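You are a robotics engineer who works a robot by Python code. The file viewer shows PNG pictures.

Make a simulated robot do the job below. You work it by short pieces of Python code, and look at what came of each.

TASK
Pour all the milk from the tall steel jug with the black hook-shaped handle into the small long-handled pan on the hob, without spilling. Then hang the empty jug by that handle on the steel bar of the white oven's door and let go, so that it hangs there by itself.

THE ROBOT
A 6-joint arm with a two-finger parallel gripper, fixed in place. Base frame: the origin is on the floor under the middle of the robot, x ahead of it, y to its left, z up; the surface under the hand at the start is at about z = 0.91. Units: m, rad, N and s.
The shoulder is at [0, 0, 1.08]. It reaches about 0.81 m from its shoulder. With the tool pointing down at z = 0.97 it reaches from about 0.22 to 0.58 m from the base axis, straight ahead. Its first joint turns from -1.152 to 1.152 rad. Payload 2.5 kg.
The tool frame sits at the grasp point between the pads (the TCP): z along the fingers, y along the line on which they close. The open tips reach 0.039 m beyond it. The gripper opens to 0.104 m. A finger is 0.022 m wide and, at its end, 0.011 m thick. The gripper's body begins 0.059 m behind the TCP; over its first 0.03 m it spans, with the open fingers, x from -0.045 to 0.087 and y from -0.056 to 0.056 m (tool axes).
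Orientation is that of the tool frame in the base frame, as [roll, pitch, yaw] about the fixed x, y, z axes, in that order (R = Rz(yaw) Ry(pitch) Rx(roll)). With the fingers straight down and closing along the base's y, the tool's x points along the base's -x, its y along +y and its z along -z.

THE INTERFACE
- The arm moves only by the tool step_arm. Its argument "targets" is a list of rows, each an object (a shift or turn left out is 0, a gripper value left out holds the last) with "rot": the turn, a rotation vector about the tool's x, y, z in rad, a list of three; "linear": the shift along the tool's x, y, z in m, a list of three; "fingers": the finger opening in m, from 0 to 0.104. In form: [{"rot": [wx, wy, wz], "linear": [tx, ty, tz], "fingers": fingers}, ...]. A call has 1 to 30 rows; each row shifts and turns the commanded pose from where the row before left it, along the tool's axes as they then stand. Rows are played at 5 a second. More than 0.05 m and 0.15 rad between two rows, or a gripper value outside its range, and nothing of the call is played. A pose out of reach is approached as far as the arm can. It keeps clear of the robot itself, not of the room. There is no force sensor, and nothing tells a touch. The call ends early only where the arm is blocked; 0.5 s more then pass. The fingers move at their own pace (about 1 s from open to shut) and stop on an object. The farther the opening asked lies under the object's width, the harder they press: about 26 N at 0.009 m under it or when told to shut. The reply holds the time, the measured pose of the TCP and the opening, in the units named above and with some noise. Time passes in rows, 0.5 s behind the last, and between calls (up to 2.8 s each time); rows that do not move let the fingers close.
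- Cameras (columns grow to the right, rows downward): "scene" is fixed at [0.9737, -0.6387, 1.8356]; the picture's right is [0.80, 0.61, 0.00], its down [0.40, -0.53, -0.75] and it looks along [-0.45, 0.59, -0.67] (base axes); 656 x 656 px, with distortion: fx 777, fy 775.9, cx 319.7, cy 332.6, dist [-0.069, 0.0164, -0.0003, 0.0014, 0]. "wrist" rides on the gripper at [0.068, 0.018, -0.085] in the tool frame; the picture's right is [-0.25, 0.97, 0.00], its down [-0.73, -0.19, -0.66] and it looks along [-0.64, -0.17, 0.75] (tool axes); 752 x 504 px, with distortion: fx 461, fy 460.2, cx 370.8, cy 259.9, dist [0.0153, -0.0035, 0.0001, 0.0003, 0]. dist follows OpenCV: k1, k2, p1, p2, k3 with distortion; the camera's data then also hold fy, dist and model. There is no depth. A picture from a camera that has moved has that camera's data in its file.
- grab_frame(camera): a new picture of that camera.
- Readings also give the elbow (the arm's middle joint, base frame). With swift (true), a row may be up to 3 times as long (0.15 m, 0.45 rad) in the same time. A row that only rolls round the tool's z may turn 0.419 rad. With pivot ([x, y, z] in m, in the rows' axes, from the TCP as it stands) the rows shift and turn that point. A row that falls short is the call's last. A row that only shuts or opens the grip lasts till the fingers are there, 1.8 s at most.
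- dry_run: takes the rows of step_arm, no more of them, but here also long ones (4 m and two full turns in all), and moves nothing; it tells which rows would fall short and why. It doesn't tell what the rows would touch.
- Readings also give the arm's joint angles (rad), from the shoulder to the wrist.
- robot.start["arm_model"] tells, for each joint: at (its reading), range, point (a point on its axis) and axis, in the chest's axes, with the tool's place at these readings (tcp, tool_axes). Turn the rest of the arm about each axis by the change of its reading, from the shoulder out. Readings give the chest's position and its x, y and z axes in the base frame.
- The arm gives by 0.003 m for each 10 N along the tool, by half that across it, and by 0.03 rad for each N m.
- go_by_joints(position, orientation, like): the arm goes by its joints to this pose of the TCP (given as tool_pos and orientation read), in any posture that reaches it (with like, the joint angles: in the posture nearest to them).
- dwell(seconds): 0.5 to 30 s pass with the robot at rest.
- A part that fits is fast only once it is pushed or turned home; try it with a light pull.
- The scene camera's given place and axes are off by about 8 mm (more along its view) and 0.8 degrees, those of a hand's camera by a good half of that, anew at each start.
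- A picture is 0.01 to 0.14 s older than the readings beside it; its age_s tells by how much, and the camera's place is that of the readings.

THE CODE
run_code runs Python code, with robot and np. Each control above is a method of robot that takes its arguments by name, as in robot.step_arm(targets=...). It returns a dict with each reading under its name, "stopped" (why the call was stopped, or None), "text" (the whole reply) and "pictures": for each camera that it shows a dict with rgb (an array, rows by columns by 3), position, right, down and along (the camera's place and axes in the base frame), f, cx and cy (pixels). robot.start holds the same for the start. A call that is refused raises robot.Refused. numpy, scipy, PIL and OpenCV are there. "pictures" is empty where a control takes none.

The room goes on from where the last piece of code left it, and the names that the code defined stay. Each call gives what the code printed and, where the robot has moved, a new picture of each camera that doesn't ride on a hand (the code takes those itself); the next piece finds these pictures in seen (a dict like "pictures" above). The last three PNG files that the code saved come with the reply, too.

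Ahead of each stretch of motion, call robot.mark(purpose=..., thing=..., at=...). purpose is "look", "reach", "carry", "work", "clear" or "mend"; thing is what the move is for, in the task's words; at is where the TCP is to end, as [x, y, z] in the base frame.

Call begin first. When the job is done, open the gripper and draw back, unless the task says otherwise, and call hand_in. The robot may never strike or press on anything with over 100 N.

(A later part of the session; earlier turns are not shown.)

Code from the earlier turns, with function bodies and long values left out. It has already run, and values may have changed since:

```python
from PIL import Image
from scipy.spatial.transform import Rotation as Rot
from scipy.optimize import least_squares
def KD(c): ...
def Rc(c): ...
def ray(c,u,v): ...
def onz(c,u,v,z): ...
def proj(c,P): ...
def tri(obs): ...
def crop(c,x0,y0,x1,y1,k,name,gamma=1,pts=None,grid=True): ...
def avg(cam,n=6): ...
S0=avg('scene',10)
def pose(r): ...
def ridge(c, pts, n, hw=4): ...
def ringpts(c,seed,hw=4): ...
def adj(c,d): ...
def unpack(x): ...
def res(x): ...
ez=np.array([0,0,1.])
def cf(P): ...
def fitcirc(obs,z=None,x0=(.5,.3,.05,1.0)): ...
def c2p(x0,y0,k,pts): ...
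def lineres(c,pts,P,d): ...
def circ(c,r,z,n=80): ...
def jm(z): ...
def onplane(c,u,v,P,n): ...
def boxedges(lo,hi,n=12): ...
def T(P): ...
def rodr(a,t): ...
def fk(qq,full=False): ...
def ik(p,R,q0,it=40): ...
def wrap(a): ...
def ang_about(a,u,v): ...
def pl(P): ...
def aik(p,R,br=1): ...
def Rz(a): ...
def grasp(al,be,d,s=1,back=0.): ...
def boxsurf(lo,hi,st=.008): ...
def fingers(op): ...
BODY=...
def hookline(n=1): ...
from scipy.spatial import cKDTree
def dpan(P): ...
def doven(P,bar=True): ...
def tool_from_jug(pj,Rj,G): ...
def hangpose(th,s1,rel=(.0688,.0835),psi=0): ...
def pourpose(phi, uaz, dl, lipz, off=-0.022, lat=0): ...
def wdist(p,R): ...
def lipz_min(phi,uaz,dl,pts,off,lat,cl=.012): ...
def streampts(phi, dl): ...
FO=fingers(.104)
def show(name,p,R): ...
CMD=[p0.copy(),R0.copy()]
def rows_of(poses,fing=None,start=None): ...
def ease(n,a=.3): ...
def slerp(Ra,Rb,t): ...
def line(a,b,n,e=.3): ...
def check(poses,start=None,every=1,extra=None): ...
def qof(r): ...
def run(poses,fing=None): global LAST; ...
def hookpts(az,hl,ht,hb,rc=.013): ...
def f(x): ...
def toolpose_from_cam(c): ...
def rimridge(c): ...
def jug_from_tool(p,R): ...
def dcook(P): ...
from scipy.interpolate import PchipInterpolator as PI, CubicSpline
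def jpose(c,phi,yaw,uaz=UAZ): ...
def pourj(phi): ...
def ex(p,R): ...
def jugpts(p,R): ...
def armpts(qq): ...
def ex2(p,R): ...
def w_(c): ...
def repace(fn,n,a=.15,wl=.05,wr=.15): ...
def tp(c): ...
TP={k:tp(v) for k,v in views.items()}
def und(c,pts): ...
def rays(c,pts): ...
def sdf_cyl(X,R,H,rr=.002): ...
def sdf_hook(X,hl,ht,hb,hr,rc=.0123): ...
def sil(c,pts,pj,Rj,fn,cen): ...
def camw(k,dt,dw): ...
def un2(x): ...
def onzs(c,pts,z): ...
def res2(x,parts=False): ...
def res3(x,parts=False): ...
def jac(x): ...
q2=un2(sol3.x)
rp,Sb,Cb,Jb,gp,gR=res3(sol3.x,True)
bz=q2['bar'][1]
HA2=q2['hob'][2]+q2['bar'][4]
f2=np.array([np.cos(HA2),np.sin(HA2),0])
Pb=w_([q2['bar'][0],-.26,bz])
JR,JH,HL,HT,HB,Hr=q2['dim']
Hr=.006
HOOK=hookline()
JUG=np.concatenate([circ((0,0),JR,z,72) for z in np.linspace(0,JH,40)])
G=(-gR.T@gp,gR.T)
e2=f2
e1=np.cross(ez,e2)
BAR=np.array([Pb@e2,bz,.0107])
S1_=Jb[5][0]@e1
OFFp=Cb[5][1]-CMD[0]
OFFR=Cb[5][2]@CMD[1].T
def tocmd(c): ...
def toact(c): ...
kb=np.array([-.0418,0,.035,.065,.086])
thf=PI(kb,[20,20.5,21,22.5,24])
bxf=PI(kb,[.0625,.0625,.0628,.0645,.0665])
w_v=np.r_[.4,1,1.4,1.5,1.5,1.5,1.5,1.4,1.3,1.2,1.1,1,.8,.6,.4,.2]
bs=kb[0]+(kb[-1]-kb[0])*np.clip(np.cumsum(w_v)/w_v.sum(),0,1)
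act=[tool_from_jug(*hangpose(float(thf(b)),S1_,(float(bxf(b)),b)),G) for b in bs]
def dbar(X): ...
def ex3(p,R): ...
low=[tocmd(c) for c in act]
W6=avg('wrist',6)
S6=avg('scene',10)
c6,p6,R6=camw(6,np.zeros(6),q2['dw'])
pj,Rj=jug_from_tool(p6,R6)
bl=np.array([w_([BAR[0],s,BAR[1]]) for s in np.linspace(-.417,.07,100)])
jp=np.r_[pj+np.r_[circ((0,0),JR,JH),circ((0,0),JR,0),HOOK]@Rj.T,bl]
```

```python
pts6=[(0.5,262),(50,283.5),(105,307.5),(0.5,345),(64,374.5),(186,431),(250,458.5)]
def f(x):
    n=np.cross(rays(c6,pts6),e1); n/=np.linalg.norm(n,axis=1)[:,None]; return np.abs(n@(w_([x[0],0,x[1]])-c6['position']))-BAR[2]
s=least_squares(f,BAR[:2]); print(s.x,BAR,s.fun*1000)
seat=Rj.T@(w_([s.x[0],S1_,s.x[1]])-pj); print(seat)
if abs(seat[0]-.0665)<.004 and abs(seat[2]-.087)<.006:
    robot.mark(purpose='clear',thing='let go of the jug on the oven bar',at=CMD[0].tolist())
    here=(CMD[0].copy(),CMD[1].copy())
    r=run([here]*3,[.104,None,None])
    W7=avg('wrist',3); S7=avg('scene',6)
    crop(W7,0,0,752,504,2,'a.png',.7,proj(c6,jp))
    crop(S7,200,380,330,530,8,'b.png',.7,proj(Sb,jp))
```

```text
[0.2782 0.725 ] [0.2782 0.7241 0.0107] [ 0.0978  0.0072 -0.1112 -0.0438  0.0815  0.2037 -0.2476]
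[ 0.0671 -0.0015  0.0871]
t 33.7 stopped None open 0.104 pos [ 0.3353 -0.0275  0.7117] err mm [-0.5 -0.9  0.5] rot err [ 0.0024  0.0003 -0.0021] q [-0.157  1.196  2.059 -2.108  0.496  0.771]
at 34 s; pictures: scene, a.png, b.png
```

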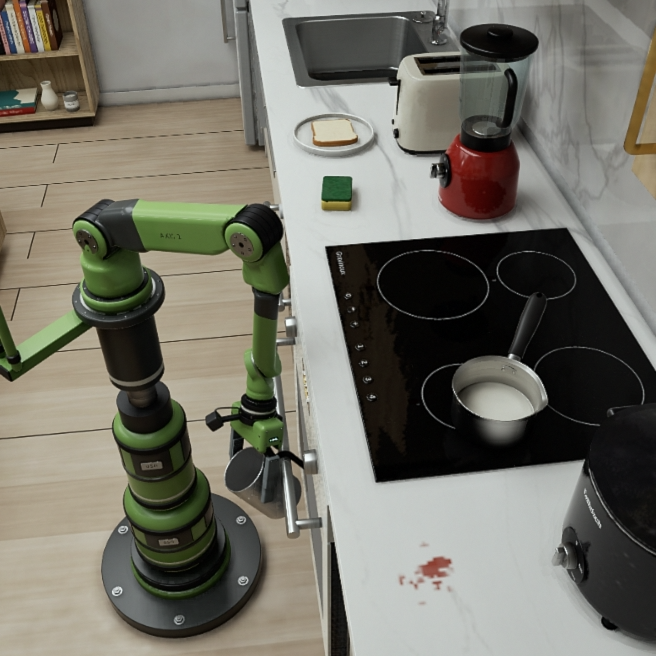

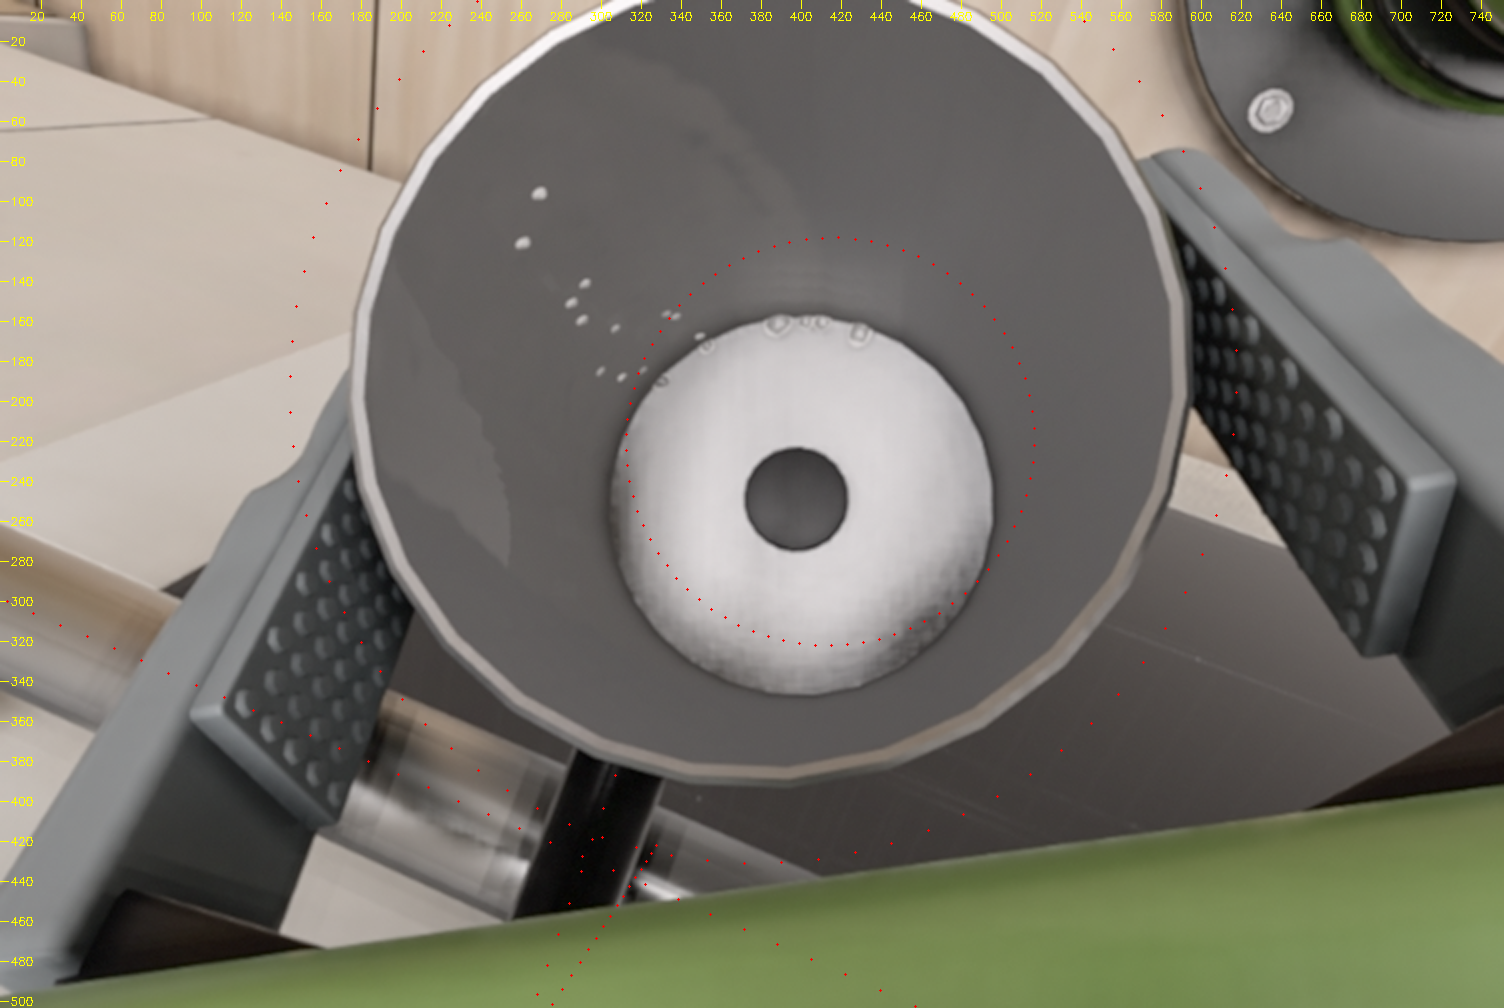

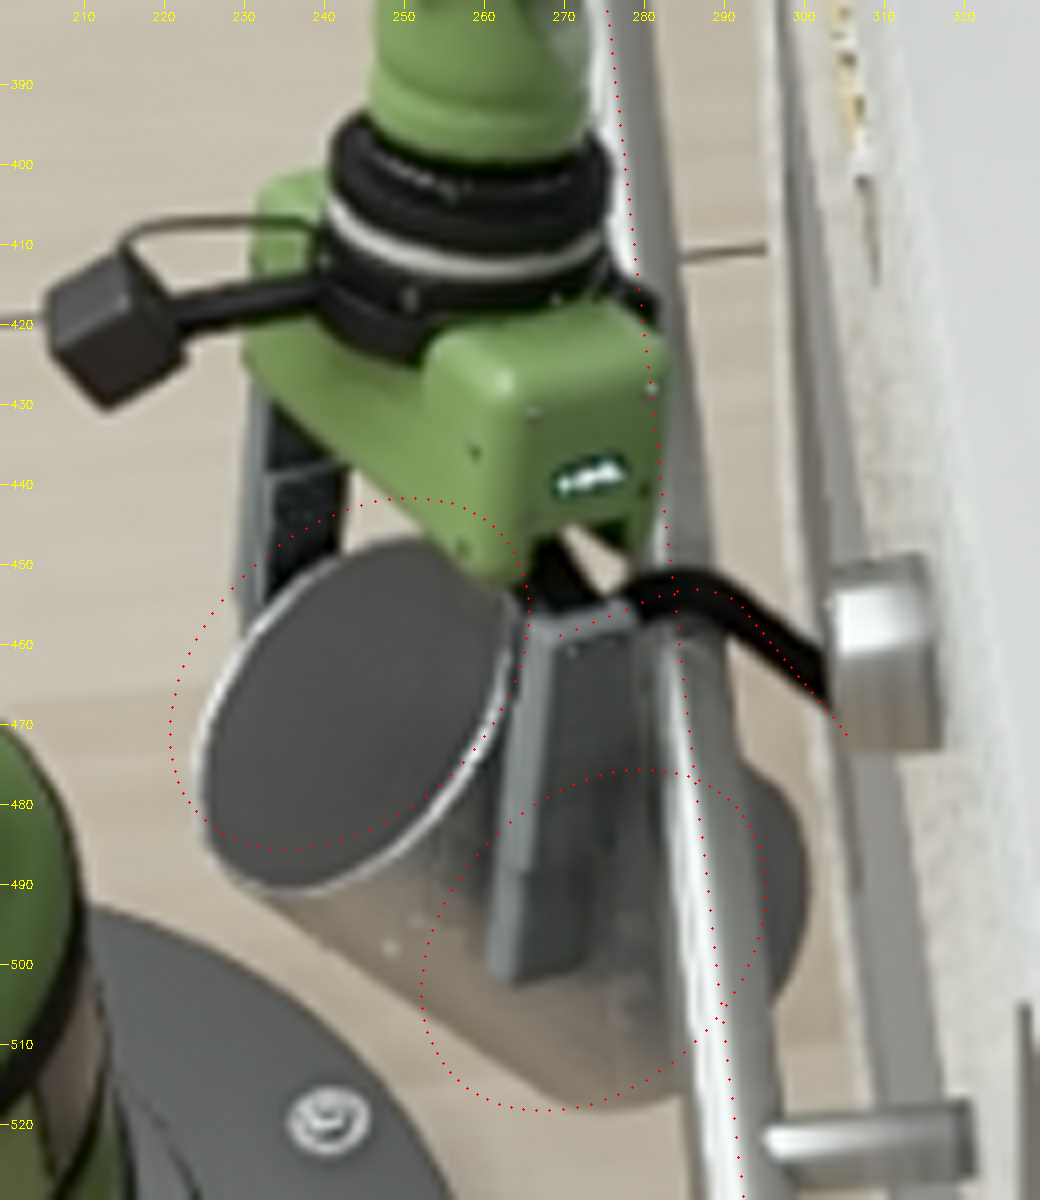

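```python
rim7=c2p(0,0,2,[(620,2),(550,30),(485,82),(425,150),(380,235),(355,325),(352,420),(368,510),(402,600),(455,675),(520,730),(600,768),(700,785),(800,785),(900,765),(990,722),(1070,660),(1135,570),(1178,470),(1194,370),(1190,270),(1160,195),(1115,125),(1050,62),(975,15)])
def pj7(x):
    Rj=Rot.from_rotvec(x[3:]).as_matrix()@hangpose(32,S1_,(.0682,.0887))[1]; return hangpose(32,S1_,(.0682,.0887))[0]+x[:3],Rj
def f(x):
    pj,Rj=pj7(x); d=rays(c6,rim7)@Rj; o=Rj.T@(c6['position']-pj); X=o+d*((JH-.0005-o[2])/d[:,2])[:,None]
    return np.r_[(np.hypot(X[:,0],X[:,1])-JR)/.0005,(proj(c6,pj+Rj@[0,0,.003])[0]-[398,249.3])/1,x[5]/.02,x[3:5]/.3]
s=least_squares(f,np.zeros(6)); pJ,RJ=pj7(s.x); print('tilt',np.degrees(np.arccos(RJ[2,2])),'bar in jug',RJ.T@(w_([BAR[0],S1_,BAR[1]])-pJ),np.abs(s.fun).max())
JT=cKDTree(pJ+np.concatenate([circ((0,0),JR,z,150) for z in np.linspace(0,JH,80)])@RJ.T); HK=cKDTree(pJ+HOOK@RJ.T)
pa,Ra=toact(CMD); b=-Ra[:,2]
ctrl=np.array([pa,pa+.03*b-.003*e2,pa+.09*b-.015*e2,pa+.17*b-.06*e2-.03*e1])
ret=[((1-t)**3*ctrl[0]+3*t*(1-t)**2*ctrl[1]+3*t*t*(1-t)*ctrl[2]+t**3*ctrl[3],Ra) for t in ease(12,.35)]
hand=np.r_[BODY,FO]
def ex4(p,R): X=p+hand@R.T; return 'jug %.4f hook %.4f oven %.4f arm %.3f'%(JT.query(X)[0].min(),HK.query(X)[0].min()-Hr,doven(X).min(),doven(armpts(aik(p,R))).min()-.042)
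print(ex4(pa,Ra)); check(ret,start=(pa,Ra),extra=ex4)
```

```text
tilt 33.5504499398181 bar in jug [ 0.0668 -0.0003  0.0865] 1.8364489185279247
jug 0.0034 hook 0.0200 oven 0.0065 arm 0.029
n 12 max lin 0.022 rot 0.000
0 [ 0.336 -0.027  0.715] wd 0.360 [-0.16  1.19  2.06 -2.07  0.49  0.74] jug 0.0035 hook 0.0217 oven 0.0066 arm 0.029
1 [ 0.335 -0.025  0.72 ] wd 0.357 [-0.17  1.17  2.07 -2.06  0.49  0.73] jug 0.0037 hook 0.0225 oven 0.0073 arm 0.029
2 [ 0.333 -0.022  0.729] wd 0.351 [-0.18  1.14  2.09 -2.04  0.49  0.72] jug 0.0043 hook 0.0230 oven 0.0087 arm 0.029
3 [ 0.33  -0.02   0.742] wd 0.343 [-0.19  1.1   2.13 -2.01  0.48  0.7 ] jug 0.0052 hook 0.0240 oven 0.0135 arm 0.031
4 [ 0.326 -0.017  0.757] wd 0.334 [-0.2   1.05  2.16 -1.97  0.48  0.67] jug 0.0071 hook 0.0260 oven 0.0174 arm 0.037
5 [ 0.322 -0.015  0.774] wd 0.324 [-0.2   0.99  2.2  -1.92  0.47  0.64] jug 0.0130 hook 0.0292 oven 0.0273 arm 0.046
6 [ 0.317 -0.015  0.793] wd 0.314 [-0.21  0.93  2.25 -1.87  0.47  0.59] jug 0.0268 hook 0.0383 oven 0.0431 arm 0.060
7 [ 0.311 -0.016  0.813] wd 0.303 [-0.21  0.86  2.29 -1.8   0.46  0.52] jug 0.0459 hook 0.0538 oven 0.0509 arm 0.078
8 [ 0.305 -0.019  0.834] wd 0.292 [-0.2   0.78  2.33 -1.72  0.46  0.42] jug 0.0670 hook 0.0729 oven 0.0575 arm 0.098
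9 [ 0.3   -0.023  0.852] wd 0.283 [-0.19  0.71  2.36 -1.64  0.46  0.33] jug 0.0862 hook 0.0913 oven 0.0672 arm 0.116
10 [ 0.297 -0.027  0.865] wd 0.278 [-0.18  0.66  2.39 -1.59  0.46  0.25] jug 0.0997 hook 0.1046 oven 0.0746 arm 0.130
11 [ 0.296 -0.028  0.87 ] wd 0.276 [-0.18  0.64  2.39 -1.56  0.46  0.23] jug 0.1045 hook 0.1095 oven 0.0772 arm 0.134
at 34 s; pictures: none, as the robot has not moved
```

```python
out=[tocmd(c) for c in ret]
robot.mark(purpose='clear',thing='jug hanging on the oven bar',at=out[-1][0].tolist())
r=run(out)
W8=avg('wrist',3); S8=avg('scene',6)
robot.dwell(seconds=2)
W9=avg('wrist',3); S9=avg('scene',8); TP[9]=tp(W9); c9=camw(9,np.zeros(6),q2['dw'])[0]
jp=pJ+np.r_[circ((0,0),JR,JH),HOOK]@RJ.T
print('change in 2 s',np.abs(W9['rgb']-W8['rgb']).mean(),np.abs(S9['rgb']-S8['rgb'])[430:530,215:315].mean())
crop(W9,0,0,752,504,2,'a.png',.7,proj(c9,jp))
crop(S9,200,380,330,550,7,'b.png',.7,proj(Sb,jp))
d=np.clip(np.abs(S9['rgb']-S0['rgb']).max(2)*4,0,255).astype(np.uint8); Image.fromarray(d).resize((984,984)).save('c.png')
```

```text
t 36.5 stopped None open 0.104 pos [ 0.2945 -0.028   0.8685] err mm [-0.2 -0.6  0.6] rot err [ 0.0049  0.0015 -0.0008] q [-0.18   0.646  2.403 -1.606  0.454  0.271]
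change in 2 s 6.098856312619611 0.41856527777777774
at 39 s; pictures: scene, a.png, b.png, c.png
```

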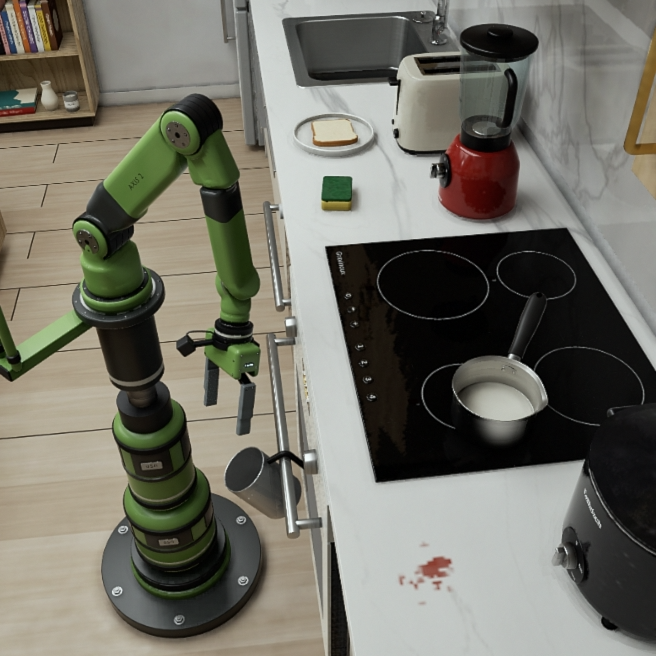

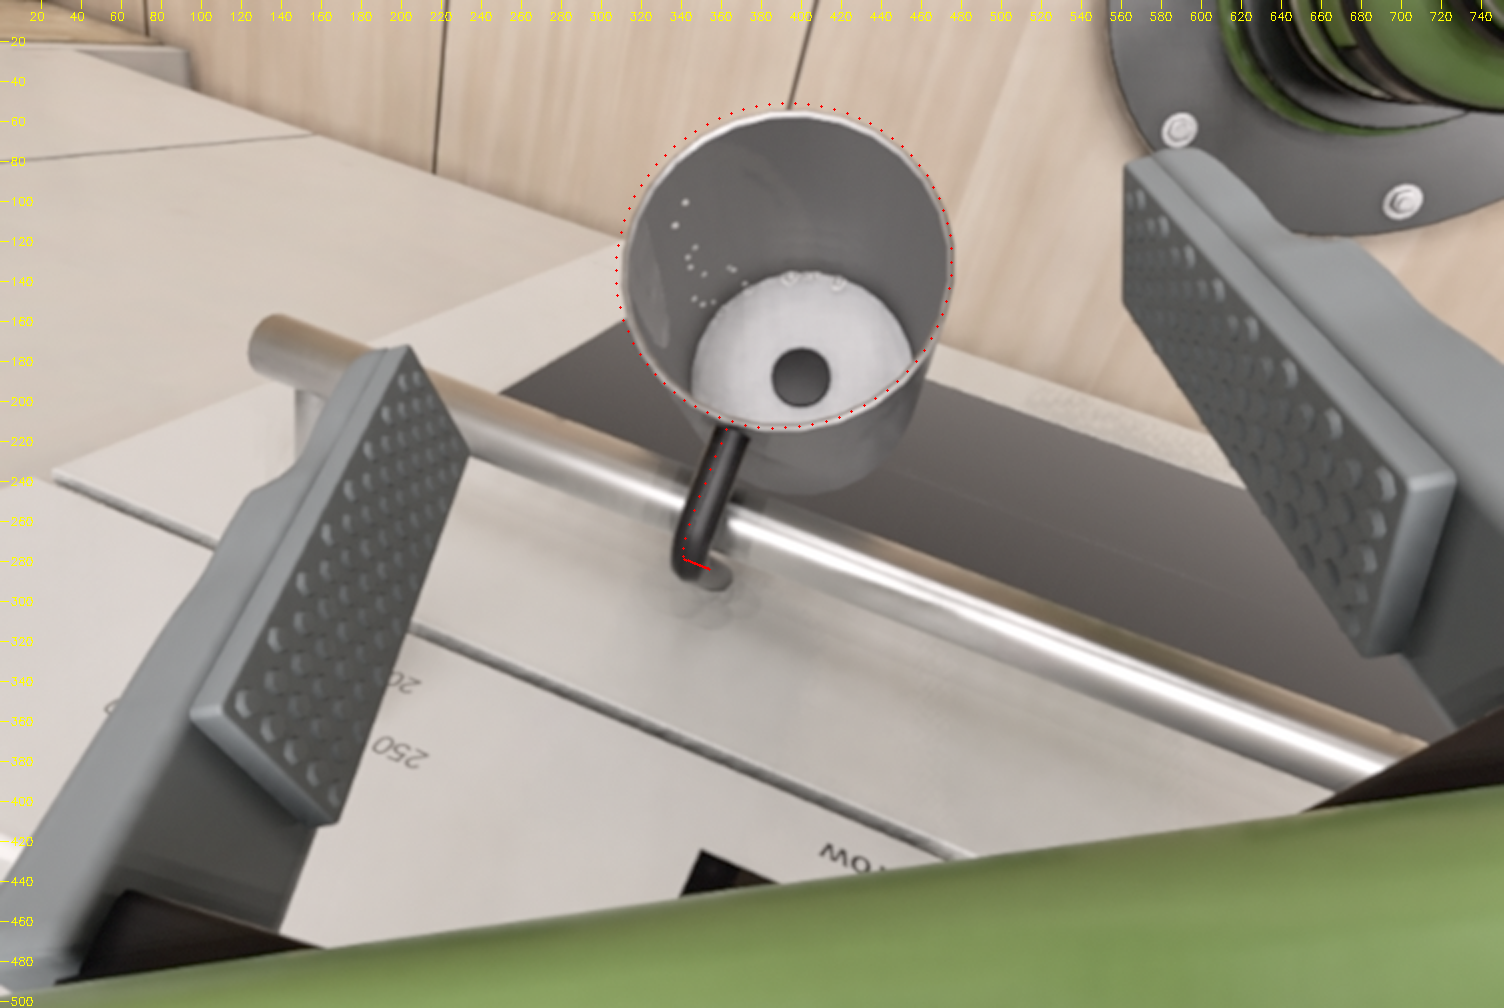

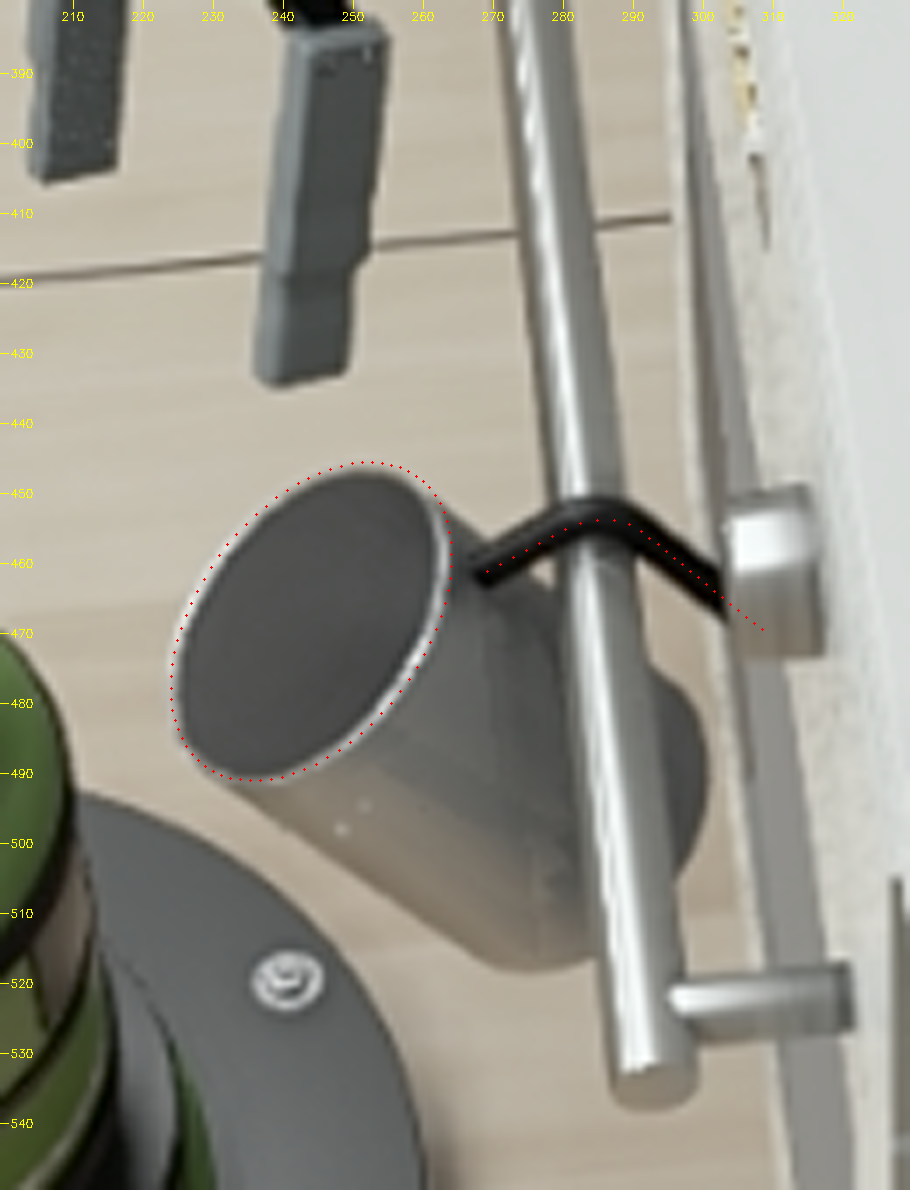

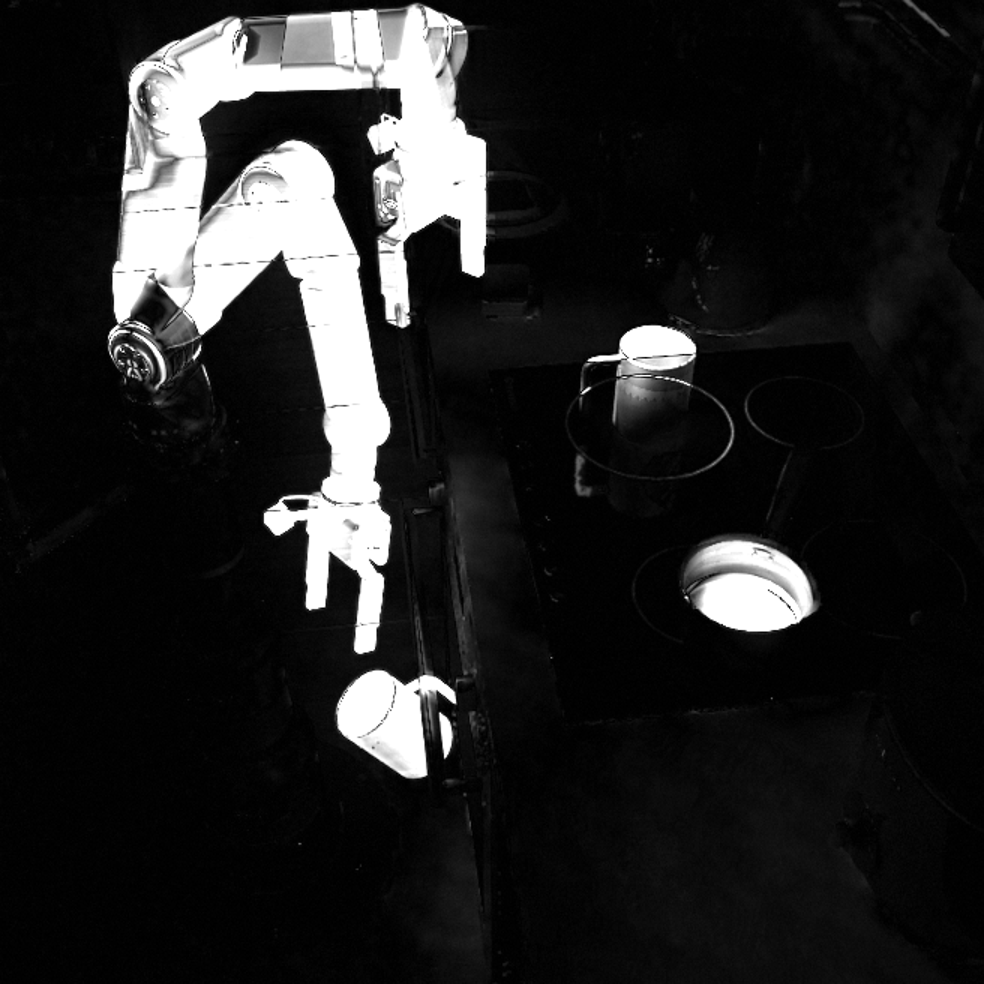

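Request:
hand_in()

```text
Handed in.
```

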